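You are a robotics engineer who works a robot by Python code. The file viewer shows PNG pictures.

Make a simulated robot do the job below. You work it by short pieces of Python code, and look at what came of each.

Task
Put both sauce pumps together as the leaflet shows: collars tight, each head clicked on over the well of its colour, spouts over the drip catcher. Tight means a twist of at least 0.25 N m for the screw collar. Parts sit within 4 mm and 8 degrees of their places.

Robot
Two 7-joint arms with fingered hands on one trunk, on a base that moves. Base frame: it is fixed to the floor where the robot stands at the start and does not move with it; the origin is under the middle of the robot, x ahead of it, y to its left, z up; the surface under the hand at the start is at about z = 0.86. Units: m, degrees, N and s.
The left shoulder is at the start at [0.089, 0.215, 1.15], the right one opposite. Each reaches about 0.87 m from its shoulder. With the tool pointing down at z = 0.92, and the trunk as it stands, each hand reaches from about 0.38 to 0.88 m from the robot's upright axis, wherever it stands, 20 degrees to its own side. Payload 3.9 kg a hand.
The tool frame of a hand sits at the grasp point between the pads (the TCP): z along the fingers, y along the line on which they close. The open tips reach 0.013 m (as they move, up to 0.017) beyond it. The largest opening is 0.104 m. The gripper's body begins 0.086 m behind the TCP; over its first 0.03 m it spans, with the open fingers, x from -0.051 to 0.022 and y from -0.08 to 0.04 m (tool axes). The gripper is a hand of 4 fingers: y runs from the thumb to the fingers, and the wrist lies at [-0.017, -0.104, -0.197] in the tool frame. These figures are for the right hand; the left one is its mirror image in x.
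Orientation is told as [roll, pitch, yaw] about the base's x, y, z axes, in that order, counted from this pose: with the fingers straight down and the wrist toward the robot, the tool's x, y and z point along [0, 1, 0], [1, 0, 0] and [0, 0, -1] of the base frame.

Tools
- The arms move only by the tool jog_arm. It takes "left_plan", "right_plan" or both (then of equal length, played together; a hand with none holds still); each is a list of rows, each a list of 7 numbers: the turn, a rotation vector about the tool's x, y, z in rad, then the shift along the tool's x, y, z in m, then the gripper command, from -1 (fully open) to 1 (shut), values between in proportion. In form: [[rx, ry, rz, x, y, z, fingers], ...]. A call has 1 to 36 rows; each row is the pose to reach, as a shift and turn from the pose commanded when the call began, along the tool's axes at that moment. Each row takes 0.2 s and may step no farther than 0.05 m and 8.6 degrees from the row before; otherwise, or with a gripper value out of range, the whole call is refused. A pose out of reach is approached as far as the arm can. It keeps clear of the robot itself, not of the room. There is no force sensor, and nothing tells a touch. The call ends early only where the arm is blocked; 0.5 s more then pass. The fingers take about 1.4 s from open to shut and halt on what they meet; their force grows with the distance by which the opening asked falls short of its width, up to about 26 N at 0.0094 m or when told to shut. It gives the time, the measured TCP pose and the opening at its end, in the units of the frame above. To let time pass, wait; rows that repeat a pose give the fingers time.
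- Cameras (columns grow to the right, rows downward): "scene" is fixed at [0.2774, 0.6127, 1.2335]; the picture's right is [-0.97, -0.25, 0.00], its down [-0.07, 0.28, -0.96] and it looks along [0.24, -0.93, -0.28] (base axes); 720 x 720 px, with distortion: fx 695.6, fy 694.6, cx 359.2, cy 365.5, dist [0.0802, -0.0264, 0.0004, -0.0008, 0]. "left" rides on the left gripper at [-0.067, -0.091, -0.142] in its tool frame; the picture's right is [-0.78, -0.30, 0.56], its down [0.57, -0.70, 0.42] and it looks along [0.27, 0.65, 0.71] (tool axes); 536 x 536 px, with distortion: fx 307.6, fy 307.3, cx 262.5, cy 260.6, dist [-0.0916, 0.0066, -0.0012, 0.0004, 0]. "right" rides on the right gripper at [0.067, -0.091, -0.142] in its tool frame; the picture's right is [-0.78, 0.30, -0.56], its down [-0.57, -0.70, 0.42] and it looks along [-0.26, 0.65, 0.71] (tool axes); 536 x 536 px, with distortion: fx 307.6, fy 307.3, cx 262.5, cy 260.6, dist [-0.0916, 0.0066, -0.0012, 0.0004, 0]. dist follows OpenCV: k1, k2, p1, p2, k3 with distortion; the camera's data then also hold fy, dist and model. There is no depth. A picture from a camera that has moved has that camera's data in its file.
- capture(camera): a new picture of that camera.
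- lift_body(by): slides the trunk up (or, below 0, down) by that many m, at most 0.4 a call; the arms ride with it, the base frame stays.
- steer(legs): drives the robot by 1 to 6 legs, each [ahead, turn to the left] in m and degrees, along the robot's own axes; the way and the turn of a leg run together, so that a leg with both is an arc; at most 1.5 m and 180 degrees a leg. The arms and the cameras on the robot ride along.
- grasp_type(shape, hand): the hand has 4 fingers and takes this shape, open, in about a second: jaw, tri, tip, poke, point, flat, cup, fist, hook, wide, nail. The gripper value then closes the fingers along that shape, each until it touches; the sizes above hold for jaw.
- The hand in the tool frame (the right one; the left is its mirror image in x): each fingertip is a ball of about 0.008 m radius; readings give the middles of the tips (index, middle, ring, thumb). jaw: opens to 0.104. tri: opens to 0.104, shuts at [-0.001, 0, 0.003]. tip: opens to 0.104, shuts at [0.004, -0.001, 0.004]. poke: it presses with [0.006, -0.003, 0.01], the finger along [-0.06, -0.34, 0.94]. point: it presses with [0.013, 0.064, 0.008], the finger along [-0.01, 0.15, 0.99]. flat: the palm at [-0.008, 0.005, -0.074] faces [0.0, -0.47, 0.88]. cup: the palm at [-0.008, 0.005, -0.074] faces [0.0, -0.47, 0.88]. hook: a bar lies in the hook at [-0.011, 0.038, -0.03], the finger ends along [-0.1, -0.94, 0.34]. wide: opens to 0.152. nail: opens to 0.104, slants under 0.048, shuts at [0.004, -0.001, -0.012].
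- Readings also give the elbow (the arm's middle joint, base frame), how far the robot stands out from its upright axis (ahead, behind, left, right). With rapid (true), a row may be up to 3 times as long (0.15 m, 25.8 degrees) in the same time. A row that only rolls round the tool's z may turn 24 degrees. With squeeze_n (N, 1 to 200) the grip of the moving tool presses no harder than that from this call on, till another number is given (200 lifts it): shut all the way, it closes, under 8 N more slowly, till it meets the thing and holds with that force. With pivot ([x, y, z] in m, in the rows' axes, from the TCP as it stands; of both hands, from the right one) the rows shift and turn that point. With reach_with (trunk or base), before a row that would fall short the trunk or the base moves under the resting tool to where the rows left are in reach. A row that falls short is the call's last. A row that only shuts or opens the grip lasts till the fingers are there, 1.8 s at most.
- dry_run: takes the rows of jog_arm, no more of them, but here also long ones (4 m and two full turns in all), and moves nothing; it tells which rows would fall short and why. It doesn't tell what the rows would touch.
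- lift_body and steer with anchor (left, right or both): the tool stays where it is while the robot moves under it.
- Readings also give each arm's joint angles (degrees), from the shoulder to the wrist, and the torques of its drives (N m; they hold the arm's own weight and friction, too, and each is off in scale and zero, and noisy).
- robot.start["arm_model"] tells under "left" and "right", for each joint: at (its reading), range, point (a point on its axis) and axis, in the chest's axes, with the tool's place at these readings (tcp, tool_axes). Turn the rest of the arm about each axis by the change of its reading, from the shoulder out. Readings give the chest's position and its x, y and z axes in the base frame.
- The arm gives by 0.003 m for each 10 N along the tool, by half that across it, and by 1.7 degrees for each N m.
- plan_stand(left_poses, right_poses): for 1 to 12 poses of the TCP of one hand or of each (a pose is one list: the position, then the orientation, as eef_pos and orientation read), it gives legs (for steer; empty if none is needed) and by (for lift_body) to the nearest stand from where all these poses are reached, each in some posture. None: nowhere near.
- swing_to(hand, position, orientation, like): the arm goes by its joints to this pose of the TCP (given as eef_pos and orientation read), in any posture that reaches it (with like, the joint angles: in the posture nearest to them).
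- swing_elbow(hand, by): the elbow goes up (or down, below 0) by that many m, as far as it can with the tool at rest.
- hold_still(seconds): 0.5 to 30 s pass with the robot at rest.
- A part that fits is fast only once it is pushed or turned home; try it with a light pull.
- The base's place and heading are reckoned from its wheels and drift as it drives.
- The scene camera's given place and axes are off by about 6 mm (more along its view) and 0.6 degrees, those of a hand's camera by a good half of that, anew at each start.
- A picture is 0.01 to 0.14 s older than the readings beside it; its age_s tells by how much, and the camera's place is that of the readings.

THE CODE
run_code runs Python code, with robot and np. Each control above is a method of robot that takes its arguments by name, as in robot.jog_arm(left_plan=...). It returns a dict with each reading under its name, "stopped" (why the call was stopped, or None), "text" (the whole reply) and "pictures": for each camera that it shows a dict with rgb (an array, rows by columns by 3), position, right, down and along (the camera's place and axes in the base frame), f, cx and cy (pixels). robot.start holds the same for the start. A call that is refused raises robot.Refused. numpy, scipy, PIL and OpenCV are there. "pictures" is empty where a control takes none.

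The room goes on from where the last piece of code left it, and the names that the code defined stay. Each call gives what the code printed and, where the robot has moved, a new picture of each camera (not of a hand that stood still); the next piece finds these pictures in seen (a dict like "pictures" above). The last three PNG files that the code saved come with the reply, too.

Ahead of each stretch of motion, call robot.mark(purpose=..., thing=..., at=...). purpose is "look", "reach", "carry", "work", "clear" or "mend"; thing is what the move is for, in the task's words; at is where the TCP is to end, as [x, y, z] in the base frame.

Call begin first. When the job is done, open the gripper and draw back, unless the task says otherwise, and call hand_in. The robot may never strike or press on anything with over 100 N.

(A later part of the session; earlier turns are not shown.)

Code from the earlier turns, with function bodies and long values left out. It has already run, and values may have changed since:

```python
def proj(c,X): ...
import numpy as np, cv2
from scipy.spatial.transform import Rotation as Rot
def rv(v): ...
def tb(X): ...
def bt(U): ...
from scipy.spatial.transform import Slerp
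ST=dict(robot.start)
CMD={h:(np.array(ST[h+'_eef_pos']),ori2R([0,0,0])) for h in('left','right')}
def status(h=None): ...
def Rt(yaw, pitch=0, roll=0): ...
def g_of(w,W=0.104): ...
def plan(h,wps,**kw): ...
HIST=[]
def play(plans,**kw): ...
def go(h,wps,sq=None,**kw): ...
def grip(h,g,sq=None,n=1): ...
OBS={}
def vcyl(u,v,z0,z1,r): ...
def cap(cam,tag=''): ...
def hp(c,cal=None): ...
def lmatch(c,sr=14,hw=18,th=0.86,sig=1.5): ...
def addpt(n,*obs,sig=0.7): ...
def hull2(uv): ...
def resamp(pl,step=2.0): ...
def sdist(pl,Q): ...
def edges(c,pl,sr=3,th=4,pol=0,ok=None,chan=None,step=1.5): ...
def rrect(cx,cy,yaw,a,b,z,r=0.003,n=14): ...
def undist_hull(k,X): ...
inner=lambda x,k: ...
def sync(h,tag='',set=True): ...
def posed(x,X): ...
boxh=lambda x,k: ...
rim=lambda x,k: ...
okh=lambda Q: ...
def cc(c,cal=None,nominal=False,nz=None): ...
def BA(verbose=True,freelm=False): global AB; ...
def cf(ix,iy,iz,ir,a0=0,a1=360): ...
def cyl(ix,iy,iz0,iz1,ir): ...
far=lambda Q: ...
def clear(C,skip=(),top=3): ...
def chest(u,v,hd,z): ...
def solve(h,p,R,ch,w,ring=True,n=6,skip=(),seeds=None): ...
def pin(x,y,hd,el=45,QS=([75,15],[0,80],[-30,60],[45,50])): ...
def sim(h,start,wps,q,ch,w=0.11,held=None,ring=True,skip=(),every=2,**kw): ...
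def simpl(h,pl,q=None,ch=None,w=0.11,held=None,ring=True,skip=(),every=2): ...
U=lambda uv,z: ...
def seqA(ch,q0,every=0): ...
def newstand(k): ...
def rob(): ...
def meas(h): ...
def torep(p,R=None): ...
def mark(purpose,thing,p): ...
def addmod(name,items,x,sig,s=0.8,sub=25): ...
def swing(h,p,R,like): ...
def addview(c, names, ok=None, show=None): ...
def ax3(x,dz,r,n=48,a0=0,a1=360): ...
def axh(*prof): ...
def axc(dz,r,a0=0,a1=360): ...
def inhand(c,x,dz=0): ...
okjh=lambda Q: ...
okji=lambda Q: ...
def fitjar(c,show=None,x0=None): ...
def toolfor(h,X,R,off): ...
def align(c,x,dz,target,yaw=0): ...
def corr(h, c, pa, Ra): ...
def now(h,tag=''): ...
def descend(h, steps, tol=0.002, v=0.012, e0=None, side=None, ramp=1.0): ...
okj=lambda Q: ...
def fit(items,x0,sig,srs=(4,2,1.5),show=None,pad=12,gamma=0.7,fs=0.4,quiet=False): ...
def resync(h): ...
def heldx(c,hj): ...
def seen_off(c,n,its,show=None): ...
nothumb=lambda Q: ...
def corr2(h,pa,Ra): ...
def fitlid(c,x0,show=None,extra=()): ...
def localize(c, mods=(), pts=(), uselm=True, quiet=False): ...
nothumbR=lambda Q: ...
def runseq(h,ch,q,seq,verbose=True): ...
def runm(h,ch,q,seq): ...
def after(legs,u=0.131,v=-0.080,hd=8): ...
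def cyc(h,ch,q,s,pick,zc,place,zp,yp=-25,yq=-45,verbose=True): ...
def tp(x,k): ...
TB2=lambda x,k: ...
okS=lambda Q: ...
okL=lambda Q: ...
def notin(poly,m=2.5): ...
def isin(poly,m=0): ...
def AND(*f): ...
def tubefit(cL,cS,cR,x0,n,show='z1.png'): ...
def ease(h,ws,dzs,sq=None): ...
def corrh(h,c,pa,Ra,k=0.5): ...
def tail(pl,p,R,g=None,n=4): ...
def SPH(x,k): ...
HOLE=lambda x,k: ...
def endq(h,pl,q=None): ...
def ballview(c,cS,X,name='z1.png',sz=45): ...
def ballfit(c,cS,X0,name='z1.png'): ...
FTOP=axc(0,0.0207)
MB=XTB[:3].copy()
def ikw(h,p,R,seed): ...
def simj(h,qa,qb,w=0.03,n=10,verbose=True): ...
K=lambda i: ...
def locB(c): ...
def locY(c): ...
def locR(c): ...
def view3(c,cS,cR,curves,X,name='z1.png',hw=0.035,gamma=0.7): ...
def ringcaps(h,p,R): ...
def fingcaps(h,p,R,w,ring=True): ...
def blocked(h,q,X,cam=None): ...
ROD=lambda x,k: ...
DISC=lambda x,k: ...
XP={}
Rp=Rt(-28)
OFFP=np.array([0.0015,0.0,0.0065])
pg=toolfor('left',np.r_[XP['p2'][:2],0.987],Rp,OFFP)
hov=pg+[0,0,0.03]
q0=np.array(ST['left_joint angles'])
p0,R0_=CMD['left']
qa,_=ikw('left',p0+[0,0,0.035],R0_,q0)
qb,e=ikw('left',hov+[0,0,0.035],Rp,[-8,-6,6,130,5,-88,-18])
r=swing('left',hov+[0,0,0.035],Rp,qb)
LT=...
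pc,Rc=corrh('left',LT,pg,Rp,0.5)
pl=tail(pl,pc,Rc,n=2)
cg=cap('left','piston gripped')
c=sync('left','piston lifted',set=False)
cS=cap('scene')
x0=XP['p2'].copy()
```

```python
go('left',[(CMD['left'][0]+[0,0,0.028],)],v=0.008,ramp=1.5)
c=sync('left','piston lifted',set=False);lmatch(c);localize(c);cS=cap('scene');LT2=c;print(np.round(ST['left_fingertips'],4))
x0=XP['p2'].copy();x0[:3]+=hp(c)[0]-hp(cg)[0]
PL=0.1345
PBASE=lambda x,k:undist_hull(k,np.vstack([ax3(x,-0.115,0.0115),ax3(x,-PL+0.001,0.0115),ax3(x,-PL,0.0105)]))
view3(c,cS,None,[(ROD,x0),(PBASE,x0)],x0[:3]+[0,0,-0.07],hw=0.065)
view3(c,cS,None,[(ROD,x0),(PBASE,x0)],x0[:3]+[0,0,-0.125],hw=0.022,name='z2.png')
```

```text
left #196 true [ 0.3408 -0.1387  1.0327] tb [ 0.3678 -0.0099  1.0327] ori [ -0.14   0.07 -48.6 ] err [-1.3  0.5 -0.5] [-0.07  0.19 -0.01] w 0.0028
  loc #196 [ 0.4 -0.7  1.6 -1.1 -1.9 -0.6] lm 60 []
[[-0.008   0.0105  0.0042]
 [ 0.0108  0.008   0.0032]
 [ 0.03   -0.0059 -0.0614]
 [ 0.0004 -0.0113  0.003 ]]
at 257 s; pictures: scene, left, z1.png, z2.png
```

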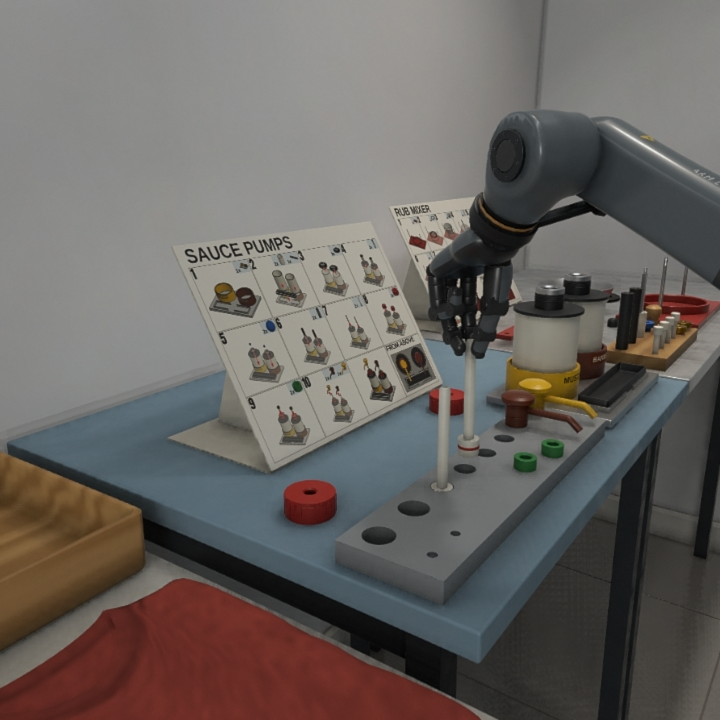

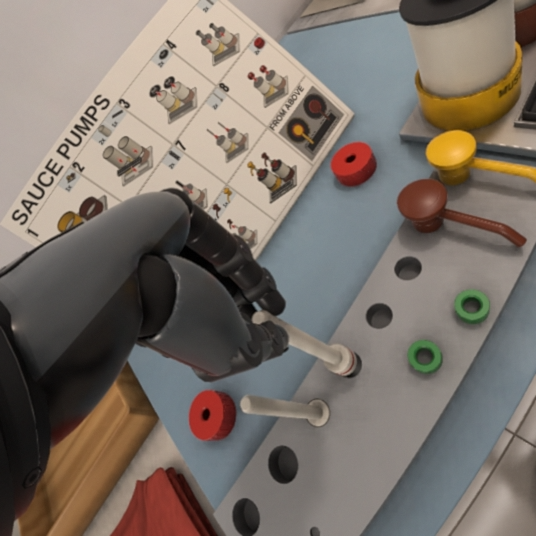

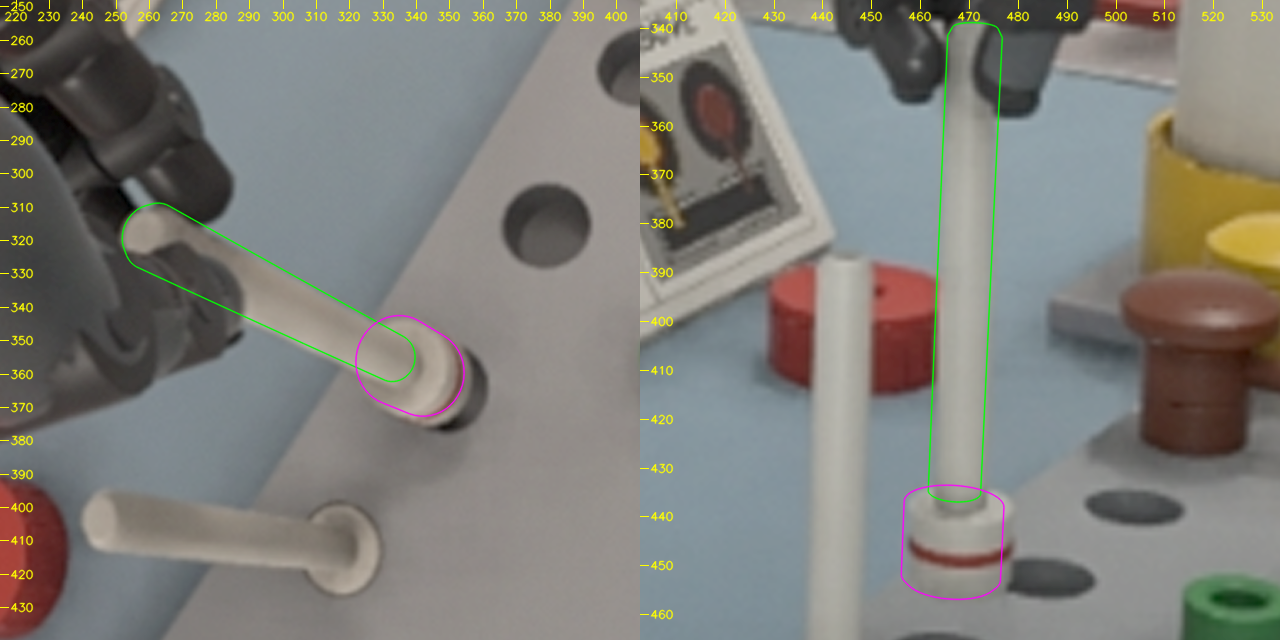

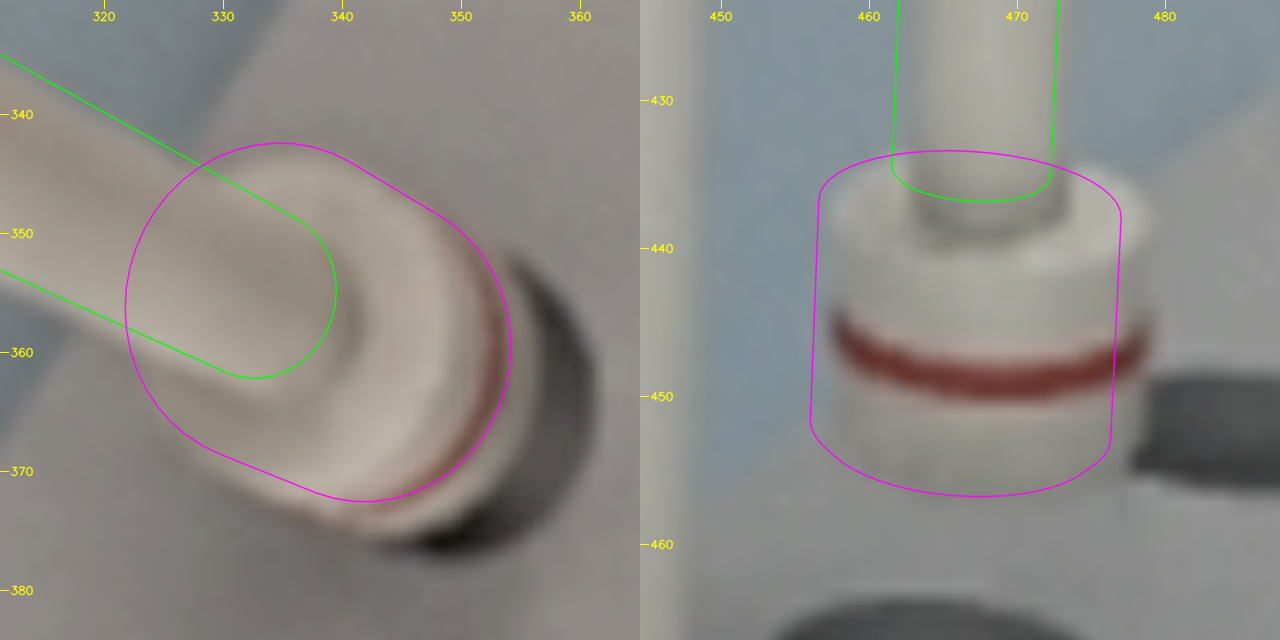

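```python
ROD2=axh((0,0.005),(-0.002,0.0058),(-0.112,0.0058));PBASE=axh((-0.115,0.0117),(-PL+0.001,0.0117),(-PL,0.0107));PDISC=axc(-0.1147,0.0117)
def pistfit(c,cS,cR,x0,show='z1.png',extra=()):
    k=cc(c);kS=cc(cS);yb=proj(kS,ax3(x0,-0.025,0)[0])[1]
    its=[(c,ROD2,dict(pol=-1,th=2,ok=AND(lambda Q:(Q[:,0]>292)|((Q[:,1]<315)&(Q[:,0]<266))|(Q[:,0]<255)&(Q[:,1]<322),notin(PBASE(x0,k),3)))),
         (c,PBASE,dict(pol=-1,th=2,ok=notin(ROD2(x0,k),3))),
         (cS,ROD2,dict(pol=-1,th=2,ok=AND(lambda Q:Q[:,1]>yb,notin(PBASE(x0,kS),3)))),(cS,PBASE,dict(th=2,ok=notin(ROD2(x0,kS),2)))]
    if cR is not None:
        kR=cc(cR);its+=[(cR,PBASE,dict(th=2,ok=notin(ROD2(x0,kR),2)))]
    return fit(its+list(extra),x0[:5],[.002,.002,.002,.03,.03],srs=(3,2,1.5),show=show)
xg=x0[:5].copy();a=bt([0.015,0,1]);xg[3],xg[4]=-a[1],a[0]
XPi=pistfit(c,cS,None,xg);HP=inhand(c,XPi,-PL)
```

```text
fit [ 0.3426 -0.1382  1.0367  0.0097  0.0162] sd [0.1 0.1 0.1 1.1 1.2] [(196, 58, 0.46, 0.44), (196, 48, 0.23, 0.18), (197, 80, 0.94, -0.94), (197, 41, 0.23, 0.13)]
  in hand: top [ 1.7 -0.  -2.4] tilt deg (tool x,y) [-0.23 -1.08] ref [  1.1  -2.6 132.1]
at 257 s; pictures: z1.png
```

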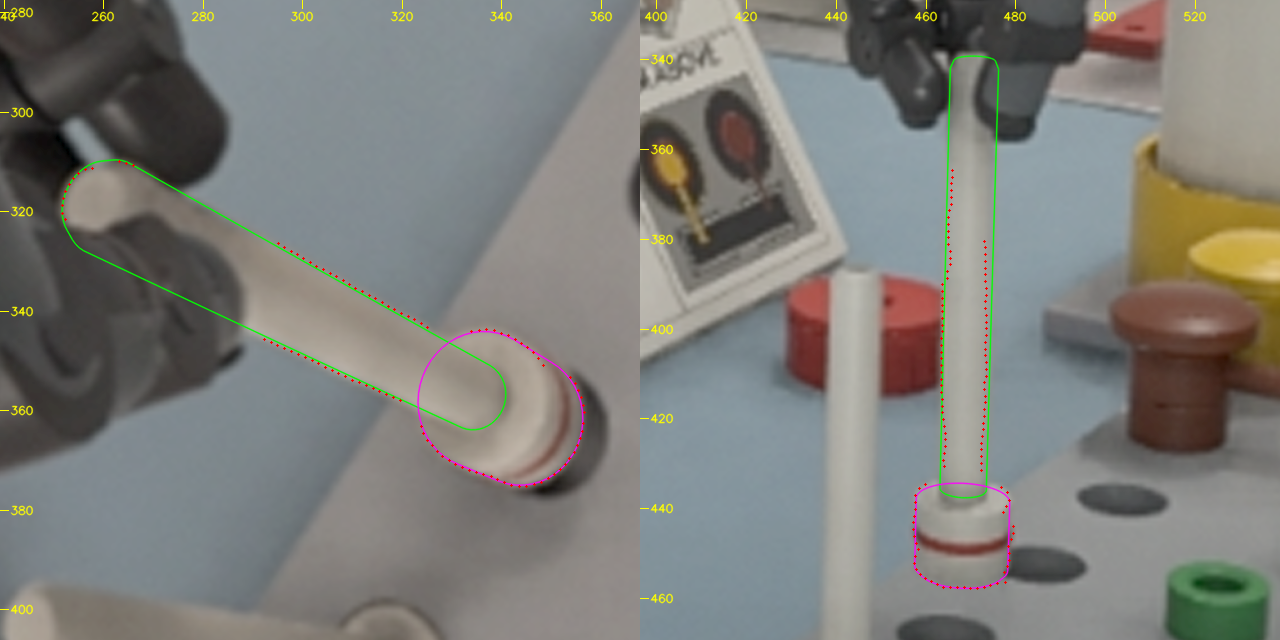

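```python
OBS.pop('pist2')
pa,Ra=align(LT2,XPi,-PL,MB+[0,0,0.006],yaw=-17);p0,R0_=CMD['left']
pl=plan('left',[(p0+bt([0.005,-0.02,0.08]),),(bt([0.395,-0.22,1.195]),Slerp([0,1],Rot.from_matrix([R0_,Ra]))(0.5).as_matrix()),(pa+bt([0,0.03,0.02]),Ra),(pa+[0,0,0.01],Ra)],v=0.035,blend=0.05,ramp=3)
pl=tail(pl,pa,Ra,n=3)
q,s=simpl('left',pl,w=0.005,ring=False,every=3,held=(0.02,0.12,0.012))
mark('carry','white piston',pa)
play({'left':pl})
c=sync('left','piston over tube B',set=False);cS=cap('scene');cR=cap('right');status('left');lmatch(c)
locB(c);locR(cR);x0=heldx(c,HP);XPi=pistfit(c,cS,cR,x0,show=None);HP=inhand(c,XPi,-PL)
print('tip-mouth',np.round(tb(ax3(XPi,-PL,0)[0]-MB)*1e3,1),np.degrees(XPi[3:5]))
view3(c,cS,cR,[(PBASE,XPi),(FTOP,np.r_[MB,0,0]),(ROD2,XPi)],MB+[0,0,0.012],hw=0.03);LT3=c
```

```text
[ 0.37  -0.011  1.039] [-16.  14.  -3. 130.  14. -77.   1.] 0.0001 [-0.03  0.15  1.12] [(0.039, 'held', 'pist1'), (0.045, 'thumbtip', 'pist1')]
   [ 0.375 -0.039  1.105] [ -7.  15.  -4. 135.  14. -89.   5.] 0.0 [0.01 0.14 1.12] [(0.066, 'held', 'pist1'), (0.108, 'held', 'heads')]
   [ 0.384 -0.121  1.152] [  7.  13. -12. 131.  10. -97.  12.] 0.0 [0.08 0.1  1.13] [(0.085, 'held', 'heads'), (0.15, 'held', 'pist1')]
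   [ 0.394 -0.212  1.188] [  22.    9.  -20.  122.    9. -101.   17.] 0.0 [0.13 0.04 1.15] [(0.096, 'held', 'lidY'), (0.101, 'held', 'jarY')]
   [ 0.4   -0.309  1.196] [ 33.   4. -26. 107.   8. -97.  21.] 0.0 [ 0.16 -0.01  1.17] [(0.032, 'held', 'tubeY'), (0.037, 'held', 'lidY')]
   [ 0.406 -0.408  1.196] [ 45.  -2. -29.  88.   9. -89.  24.] 0.0 [ 0.18 -0.07  1.21] [(0.04, 'held', 'tubeY'), (0.044, 'held', 'lidY')]
   [ 0.41  -0.484  1.188] [ 56.  -8. -31.  69.  11. -79.  27.] 0.0 [ 0.19 -0.11  1.25] [(0.022, 'held', 'tubeB'), (0.027, 'held', 'lidB')]
   [ 0.41  -0.489  1.178] [ 56.  -9. -31.  67.  10. -78.  27.] 0.0 [ 0.18 -0.11  1.25] [(0.016, 'held', 'tubeB'), (0.02, 'held', 'lidB')]
   [ 0.41  -0.489  1.176] [ 56.  -9. -31.  67.  10. -77.  27.] 0.0 [ 0.18 -0.11  1.25] [(0.015, 'held', 'tubeB'), (0.018, 'held', 'lidB')]
worst (0.015, 'held', 'tubeB', 22) emax 0.0002 q [ 56.  -9. -31.  67.  10. -77.  27.]
left #198 true [ 0.2096 -0.6026  1.177 ] tb [ 0.4082 -0.4903  1.177 ] ori [ -0.05  -0.93 -65.53] err [-1.6 -0.4  0.5] [0.03 0.32 0.09] w 0.0024
left p [ 0.2101 -0.6025  1.1761] tb [ 0.4087 -0.49    1.1761] ori [-0.1, -1.0, -65.4] w 0.0024 err mm [-1.1 -0.3 -0.3] deg [-0.04  0.33  0.08]
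   q [66.4, 8.7, -54.3, 72.0, 33.7, -71.6, 44.0] elb [ 0.252 -0.067  1.298] tq [19.59, 2.34, 9.24, 5.49, -1.6, 0.75, 0.29]
   t 261.8 stopped None chest [-0.1751, -0.0559, 1.4014] [-0.1751, -0.056, -41.4]
  loc #198 [ 0.2 -0.1 -1.3  0.1 -4.2 -0.7] lm 26 [('lb', 167, 0.1), ('ly', 141, 0.13)]
fit [ 0.2091 -0.6005  1.1804 -0.0223 -0.0351] sd [0.1 0.1 0.1 1.  1.1] [(198, 31, 0.32, 0.29), (198, 45, 0.26, 0.1), (199, 51, 0.95, -0.95), (199, 24, 0.36, 0.33), (200, 30, 0.33, -0.0)]
  in hand: top [ 0.2 -2.3 -4.7] tilt deg (tool x,y) [1.13 0.97] ref [  2.8   0.  129.7]
tip-mouth [ 1.8 -1.5  7.7] [-1.2792 -2.0096]
at 262 s; pictures: scene, left, z1.png
```

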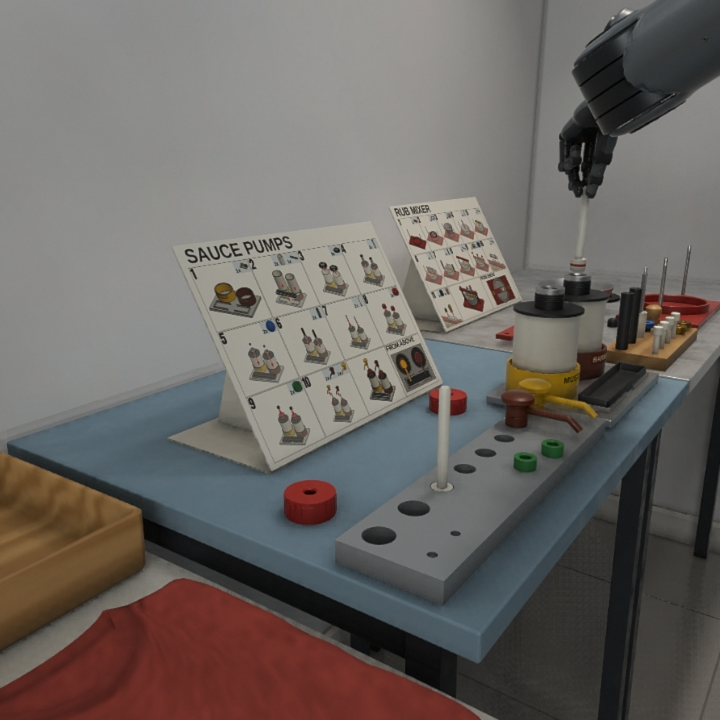

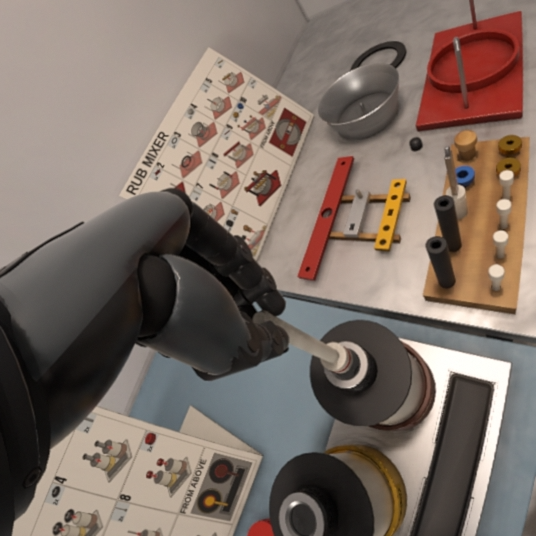

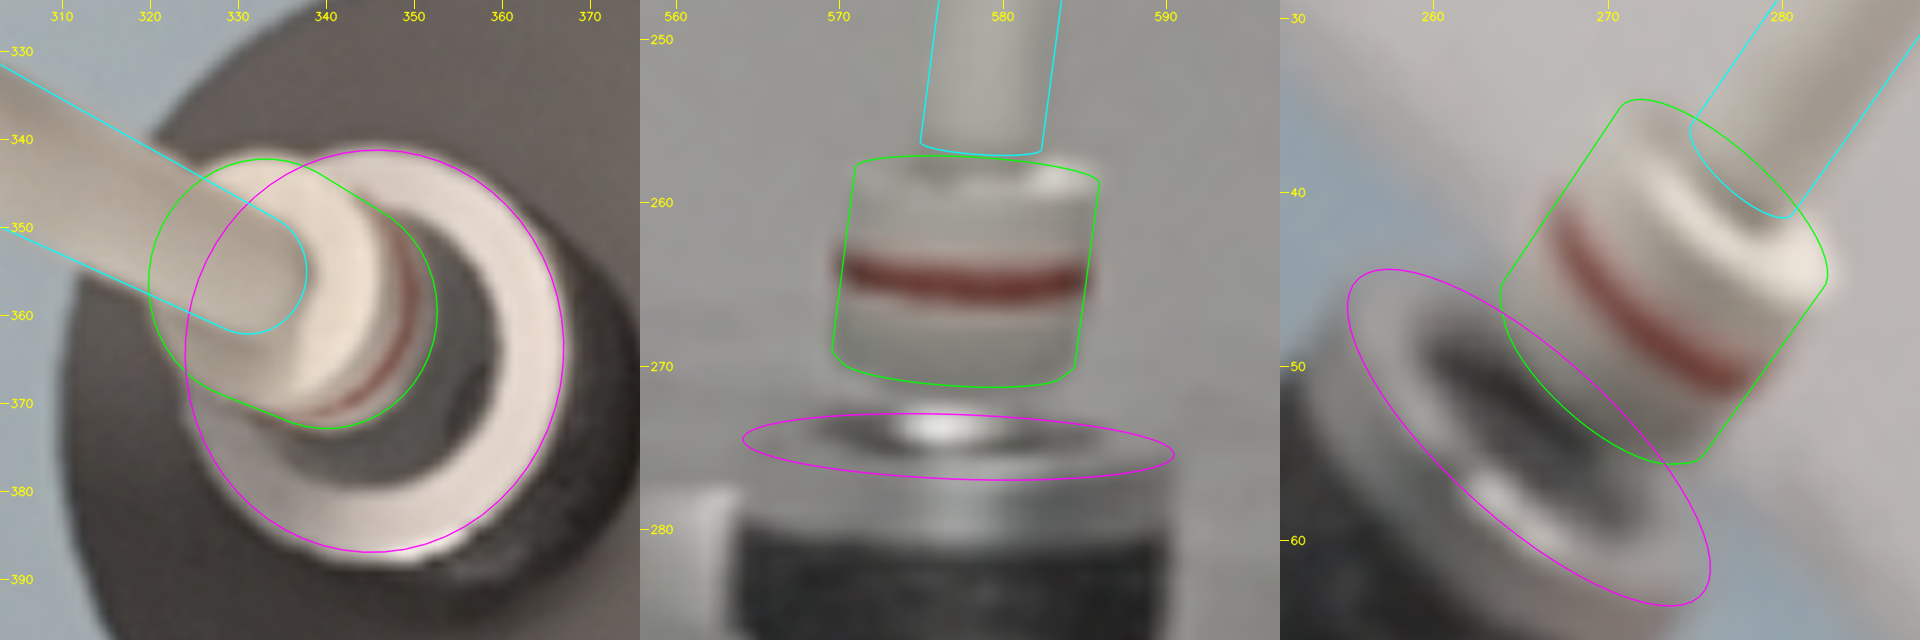

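```python
def mkx(top,tip,L):
    a=(top-tip)/np.linalg.norm(top-tip);return np.r_[tip+a*L,-a[1],a[0]]
PTOP=np.array([0.0008,-0.0007,-0.0043])
def pistfix(c,X):
    p,R=hp(c);x=mkx(p+R@PTOP,ax3(X,-PL,0)[0],PL);print('tilt',np.round(np.degrees(tb(rv([x[3],x[4],0])[:,2]))[:2],2));return x
XPi=pistfix(LT3,XPi);HP=inhand(LT3,XPi,-PL)
pa,Ra=align(LT3,XPi,-PL,MB+[0,0,0.002]);pc,Rc=corrh('left',LT3,pa,Ra,0.6)
pl=tail([(CMD['left'][0],CMD['left'][1],1)],pc,Rc,n=4)[1:];play({'left':pl})
c=sync('left','piston at tube B',set=False);cS=cap('scene');cR=cap('right');lmatch(c)
locB(c);locR(cR);x0=heldx(c,HP);XPi=pistfix(c,pistfit(c,cS,cR,x0,show=None));HP=inhand(c,XPi,-PL)
print('tip-mouth',np.round(tb(ax3(XPi,-PL,0)[0]-MB)*1e3,1))
view3(c,cS,cR,[(PBASE,XPi),(FTOP,np.r_[MB,0,0]),(ROD2,XPi)],MB+[0,0,0.012],hw=0.03);LT3=c
```

```text
tilt [-1.68  0.2 ]
  in hand: top [ 0.8 -0.7 -4.8] tilt deg (tool x,y) [0.87 0.31] ref [  2.8   0.  129.7]
left #201 true [ 0.2119 -0.6021  1.1711] tb [ 0.4102 -0.489   1.1711] ori [ -0.7    0.18 -65.7 ] err [-1.1  0.   0.6] [-0.02 -0.16 -0.1 ] w 0.0024
  loc #201 [ 0.5  0.  -1.2  0.  -4.6  1.7] lm 26 [('lb', 161, 0.11), ('ly', 148, 0.14)]
fit [ 0.2136 -0.601   1.1721 -0.0051 -0.0119] sd [0.1 0.1 0.1 1.  1.1] [(201, 35, 0.3, 0.29), (201, 45, 0.17, -0.06), (202, 62, 0.84, -0.84), (202, 34, 0.38, -0.12), (203, 29, 0.33, 0.33)]
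tilt [-0.99 -0.09]
  in hand: top [ 0.8 -0.7 -2.1] tilt deg (tool x,y) [1.23 0.71] ref [  3.7   1.  132.3]
tip-mouth [ 2.5  0.7 -0.7]
at 263 s; pictures: scene, left, z1.png
```

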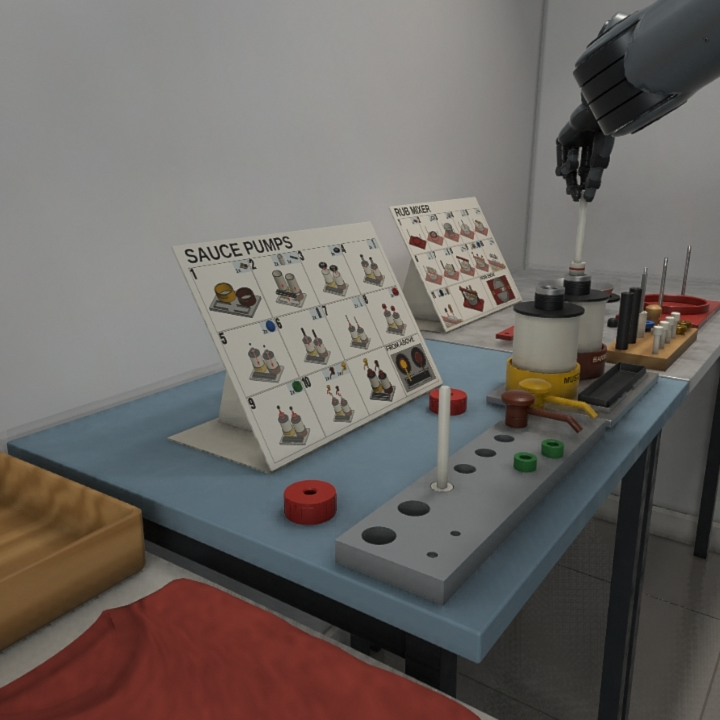

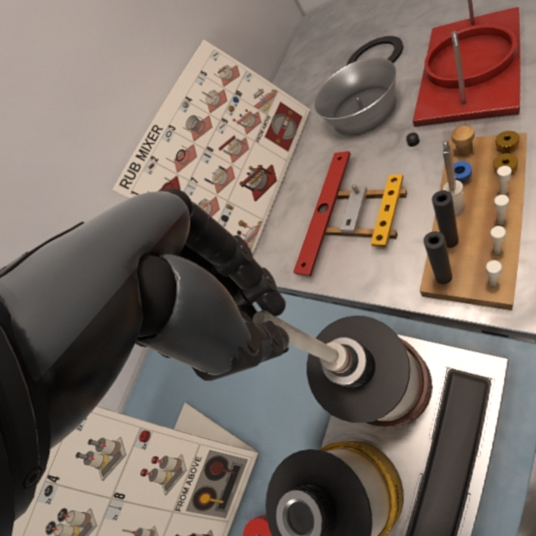

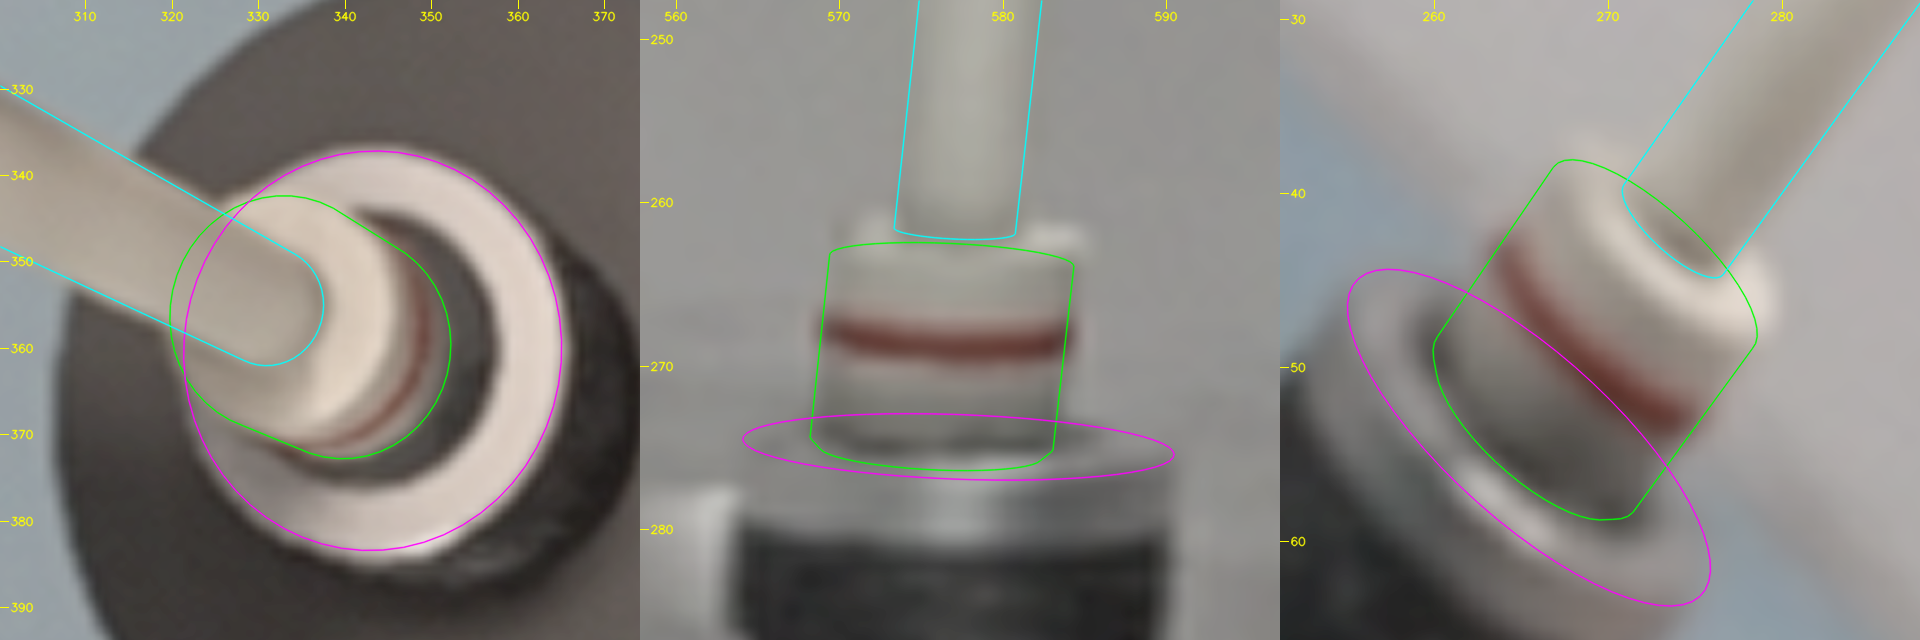

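```python
d=bt([-0.001,-0.0007,0]);p,R=CMD['left']
play({'left':[(p+d*f+[0,0,-z],R,1) for f,z in ((0.7,0.0005),(1,0.002),(1,0.004),(1,0.007),(1,0.010),(1,0.013),(1,0.015))]})
c=sync('left','piston in tube B',set=False);cS=cap('scene');cR=cap('right');lmatch(c);locB(c);locR(cR);status('left')
p,R=hp(c);x0=mkx(p+R@PTOP,np.r_[MB[:2],p[2]-0.13],PL)
view3(c,cS,cR,[(PBASE,x0),(FTOP,np.r_[MB,0,0]),(ROD2,x0)],MB+[0,0,0.012],hw=0.03)
view3(c,cS,None,[(ROD2,x0)],p,hw=0.03,name='z2.png')
```

```text
left #204 true [ 0.2112 -0.6028  1.1552] tb [ 0.4098 -0.4899  1.1552] ori [ -0.67   0.16 -65.69] err [-0.6 -0.4 -0.3] [-0.03 -0.21 -0.08] w 0.0032
  loc #204 [-0.2 -0.3 -0.6 -0.6 -3.9  1.5] lm 23 [('lb', 159, 0.09), ('ly', 147, 0.11)]
left p [ 0.2117 -0.6046  1.155 ] tb [ 0.4109 -0.4914  1.155 ] ori [-0.8, 0.1, -65.4] w 0.0032 err mm [-0.1 -2.1 -0.5] deg [-0.11 -0.11  0.05]
   q [65.3, 7.8, -54.9, 69.6, 33.9, -69.7, 43.4] elb [ 0.248 -0.067  1.294] tq [19.76, 1.19, 9.65, 5.37, -1.56, 0.65, 0.2]
   t 264.5 stopped None chest [-0.1751, -0.0559, 1.4014] [-0.1751, -0.056, -41.4]
at 265 s; pictures: scene, left, z1.png, z2.png
```

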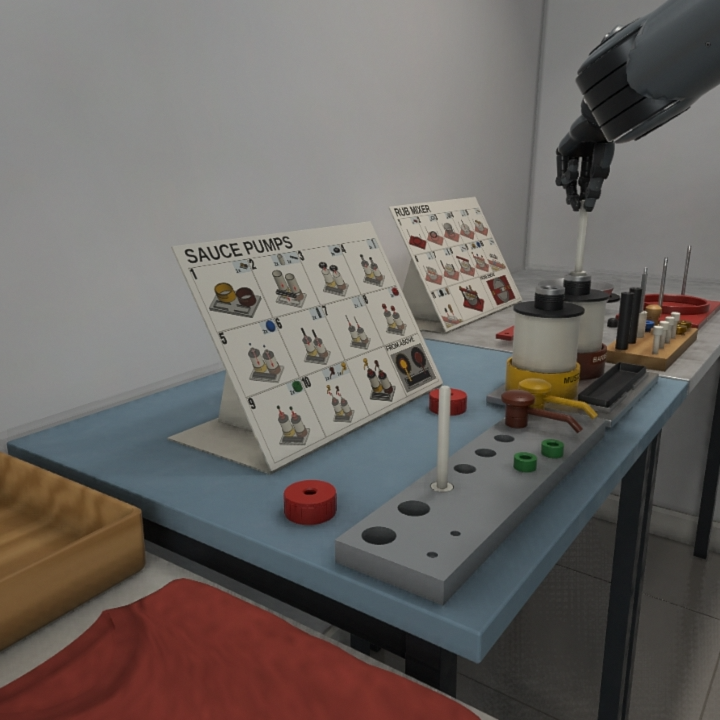

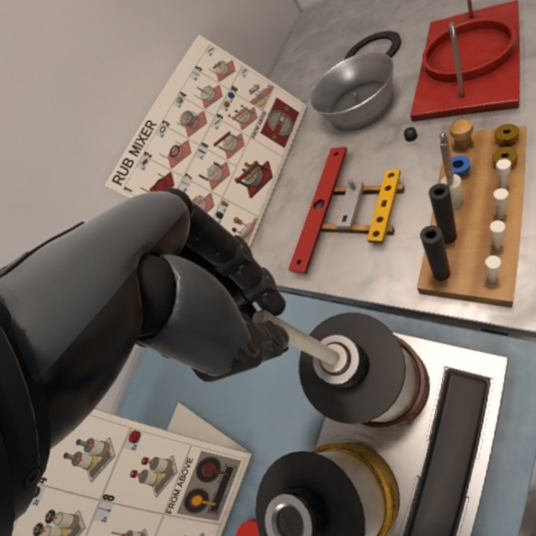

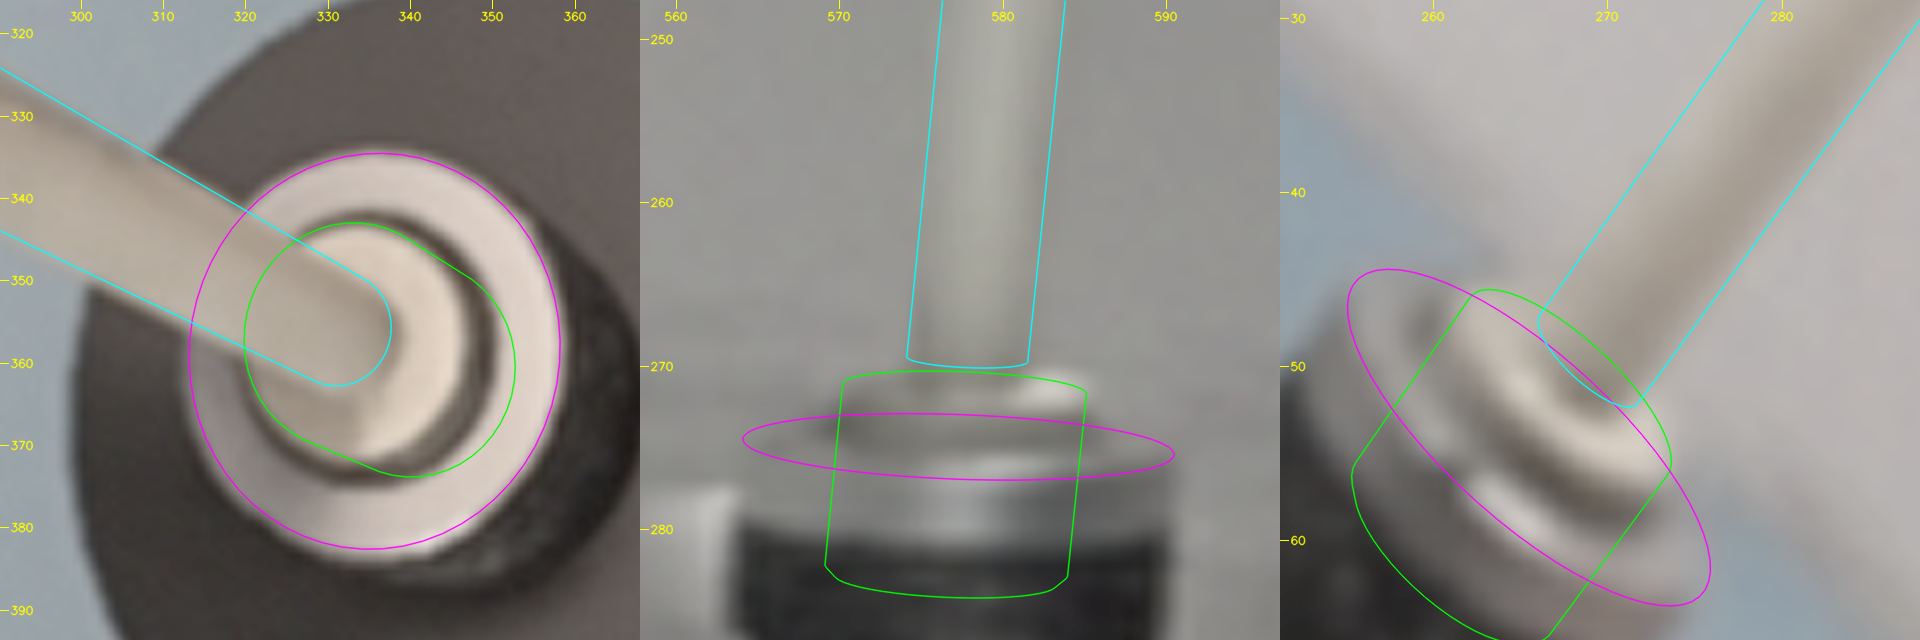

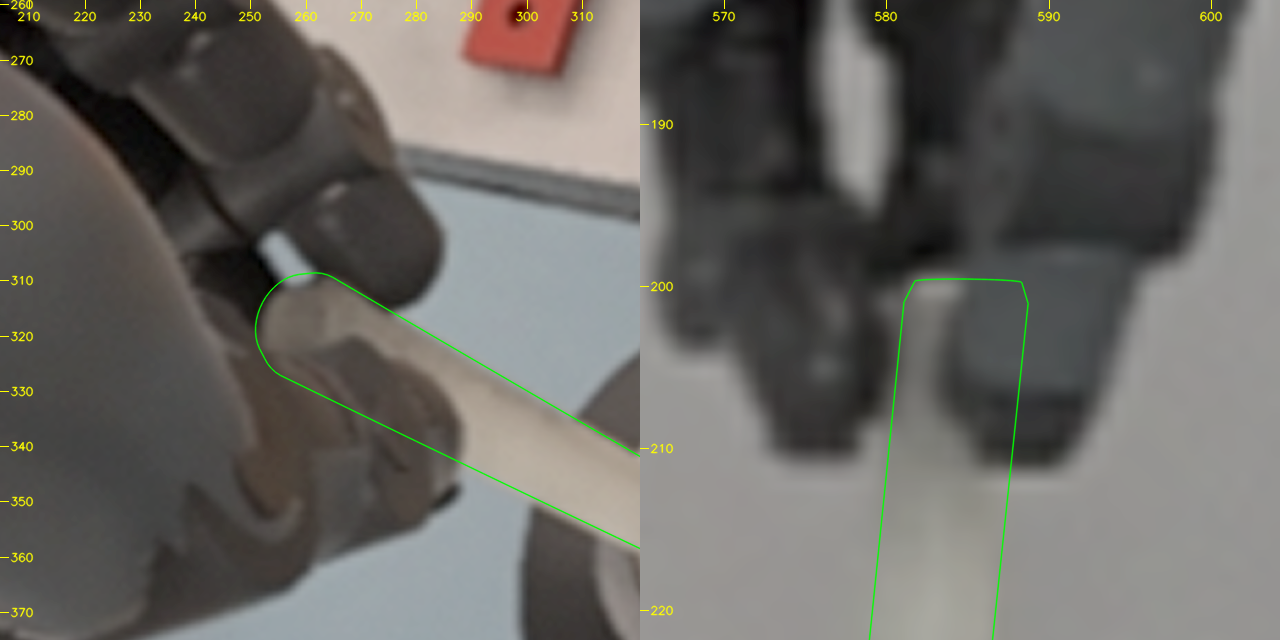

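```python
go('left',[(CMD['left'][0]+[0,0,-0.046],)],v=0.008,ramp=2)
c=sync('left','piston down B',set=False);cS=cap('scene');cR=cap('right');lmatch(c);locB(c);locR(cR);status('left')
p,R=hp(c);x0=mkx(p+R@PTOP,np.r_[MB[:2],p[2]-0.13],PL)
view3(c,cS,cR,[(ROD2,x0)],p,hw=0.03,name='z2.png')
```

```text
left #207 true [ 0.2119 -0.6021  1.1131] tb [ 0.4102 -0.489   1.1131] ori [ -0.65  -0.1  -65.62] err [0.1 0.3 3.6] [-0.25 -0.33 -0.02] w 0.0035
  loc #207 [-1.  -0.2  0.1 -0.5 -2.4 -0. ] lm 17 [('lb', 164, 0.13), ('ly', 148, 0.14)]
left p [ 0.2109 -0.6028  1.1124] tb [ 0.4095 -0.49    1.1124] ori [-0.7, -0.2, -65.5] w 0.0035 err mm [-0.9 -0.3  2.9] deg [-0.35 -0.33 -0.05]
   q [62.2, 6.5, -57.1, 66.4, 31.3, -64.9, 43.8] elb [ 0.24  -0.066  1.279] tq [16.87, 0.62, 6.74, 3.85, -0.76, 0.2, 0.09]
   t 266.3 stopped None chest [-0.1759, -0.0554, 1.4025] [-0.1751, -0.056, -41.4]
at 266 s; pictures: scene, left, z2.png
```

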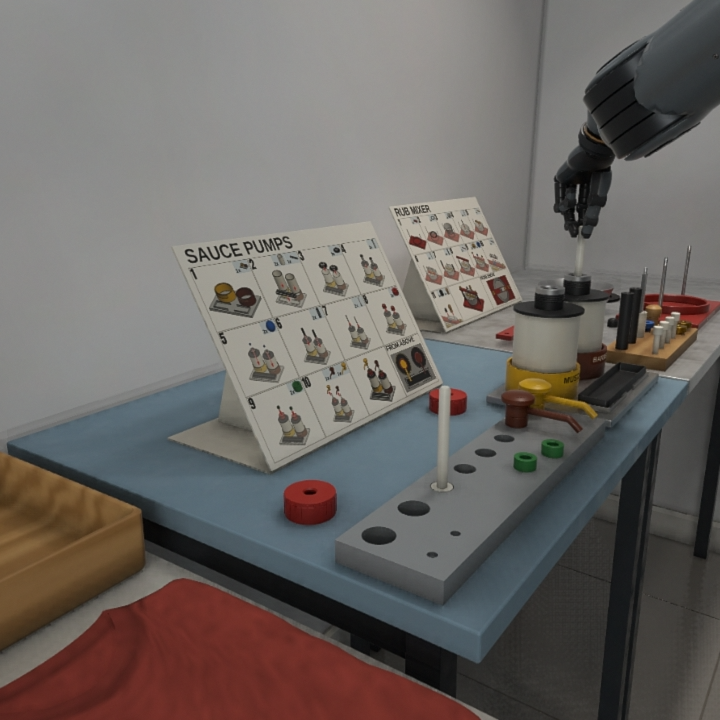

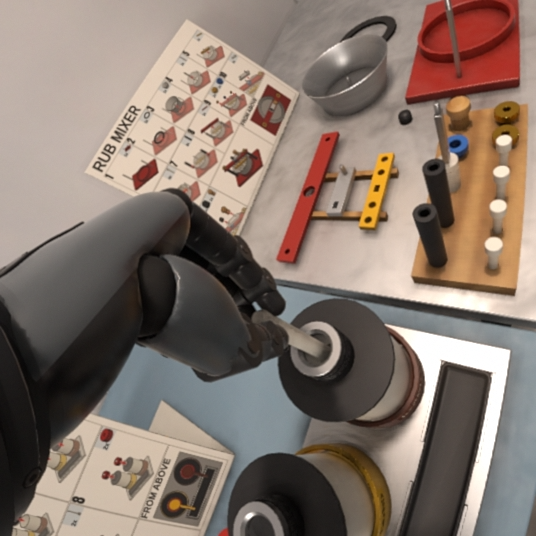

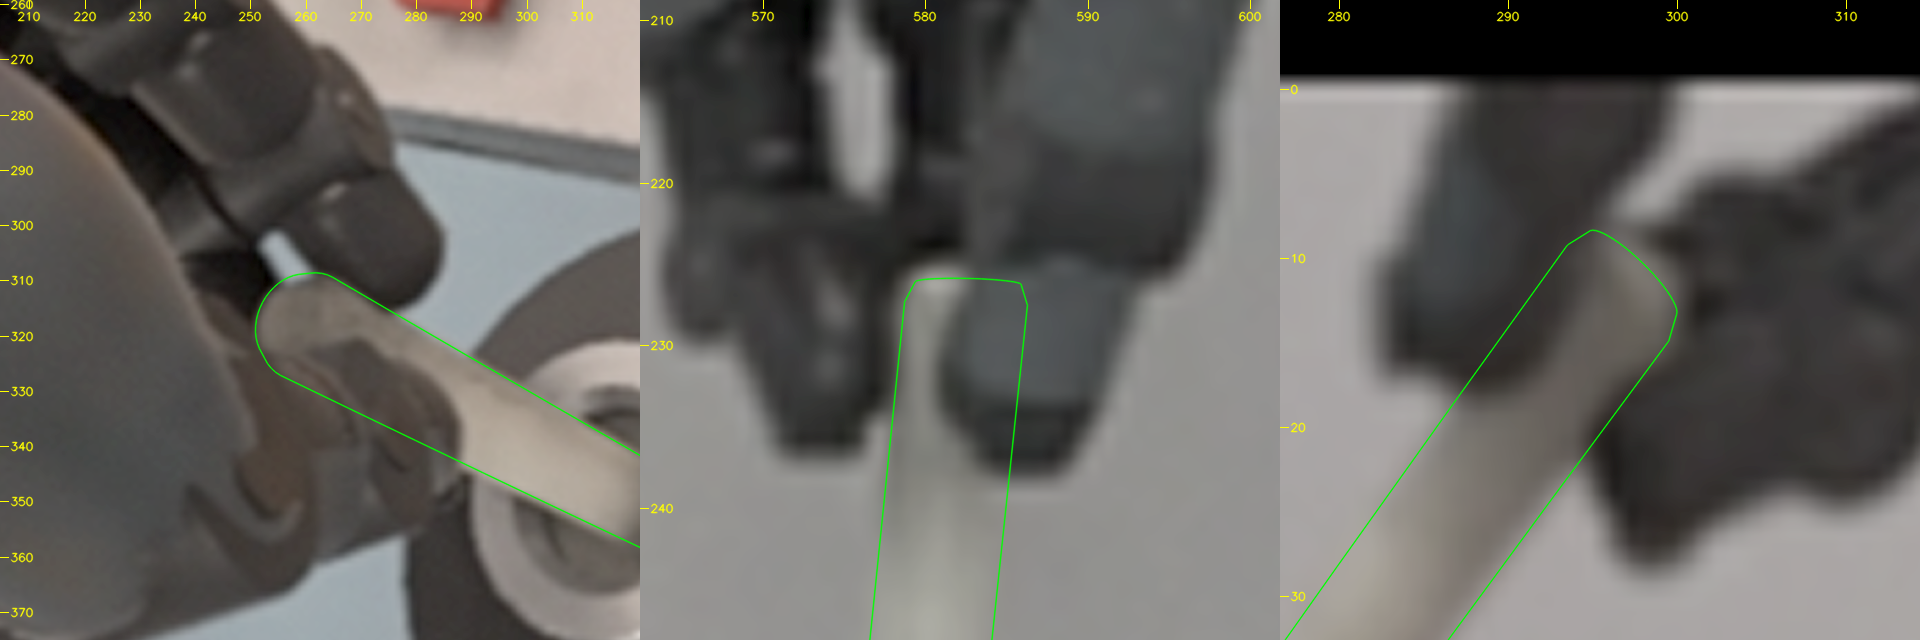

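```python
OBS['rodB']=vcyl(*tb(MB)[:2],1.04,1.119,0.007)
p,R=CMD['left'];mark('clear','white piston',p+[0,0,0.045])
pl=[(p+[0,0,0.0025],R,1),(p+[0,0,0.003],R,g_of(0.008)),(p+[0,0,0.003],R,g_of(0.016)),(p+[0,0,0.005],R,g_of(0.022))]+[(p+[0,0,z],R,g_of(0.022)) for z in (0.012,0.028,0.044,0.05)]
play({'left':pl})
c=sync('left','piston B released',set=False);cS=cap('scene');cR=cap('right');lmatch(c);locB(c);locR(cR);L_pB=(c,cS,cR)
x0=np.r_[MB[:2],1.1185,0,0];RODU=axh((0,0.005),(-0.002,0.006),(-0.075,0.006))
view3(c,cS,cR,[(RODU,x0)],x0[:3]-[0,0,0.03],hw=0.05,name='z2.png')
Rp=Rt(-25);pg=toolfor('left',np.r_[XP['p1'][:2],0.987],Rp,[0.001,0,0.0065]);hov=pg+[0,0,0.03]
qb,e=ikw('left',hov+[0,0,0.035],Rp,[-8,-10,15,130,8,-88,-25]);print(np.round(qb),e);simj('left',np.array(ST['left_joint angles']),qb,w=0.022)
```

```text
left #210 true [ 0.2111 -0.6027  1.1604] tb [ 0.4097 -0.4899  1.1604] ori [ -0.7    0.05 -65.65] err [-0.7 -0.3  0.9] [-0.14 -0.22 -0.05] w 0.0201
  loc #210 [-0.2  0.3 -1.5  0.3 -4.8  1.1] lm 23 [('lb', 161, 0.08), ('ly', 149, 0.11)]
[ -7. -10.  17. 132.   8. -89. -24.] 8.303665103021918e-06
   [ 0.41  -0.49   1.159] [ -1.  -0. -66.] [(0.028, 'thumbtip', 'rodB')]
   [ 0.384 -0.487  1.158] [ -5.  -0. -70.] [(0.026, 'fing', 'rodB')]
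   [ 0.372 -0.474  1.163] [ -8.  -2. -74.] [(0.032, 'fing', 'rodB')]
   [ 0.374 -0.451  1.169] [-11.  -4. -74.] [(0.043, 'fing', 'rodB')]
   [ 0.386 -0.415  1.17 ] [-13.  -7. -74.] [(0.062, 'fing', 'rodB')]
   [ 0.403 -0.366  1.164] [-14.  -9. -71.] [(0.095, 'fing', 'rodB')]
   [ 0.42  -0.303  1.15 ] [-14. -10. -67.] [(0.103, 'thumbtip', 'tubeY')]
   [ 0.43  -0.228  1.129] [-13.  -9. -62.] [(0.118, 'fing', 'tubeY')]
   [ 0.427 -0.142  1.103] [-10.  -8. -57.] [(0.151, 'thumbtip', 'heads')]
   [ 0.408 -0.049  1.078] [ -6.  -5. -51.] [(0.096, 'thumbtip', 'pist1')]
   [0.37  0.046 1.058] [  0.  -0. -46.] [(0.043, 'fing', 'pist1')]
(0.026, 'fing', 'rodB')
at 269 s; pictures: scene, left, z2.png
```

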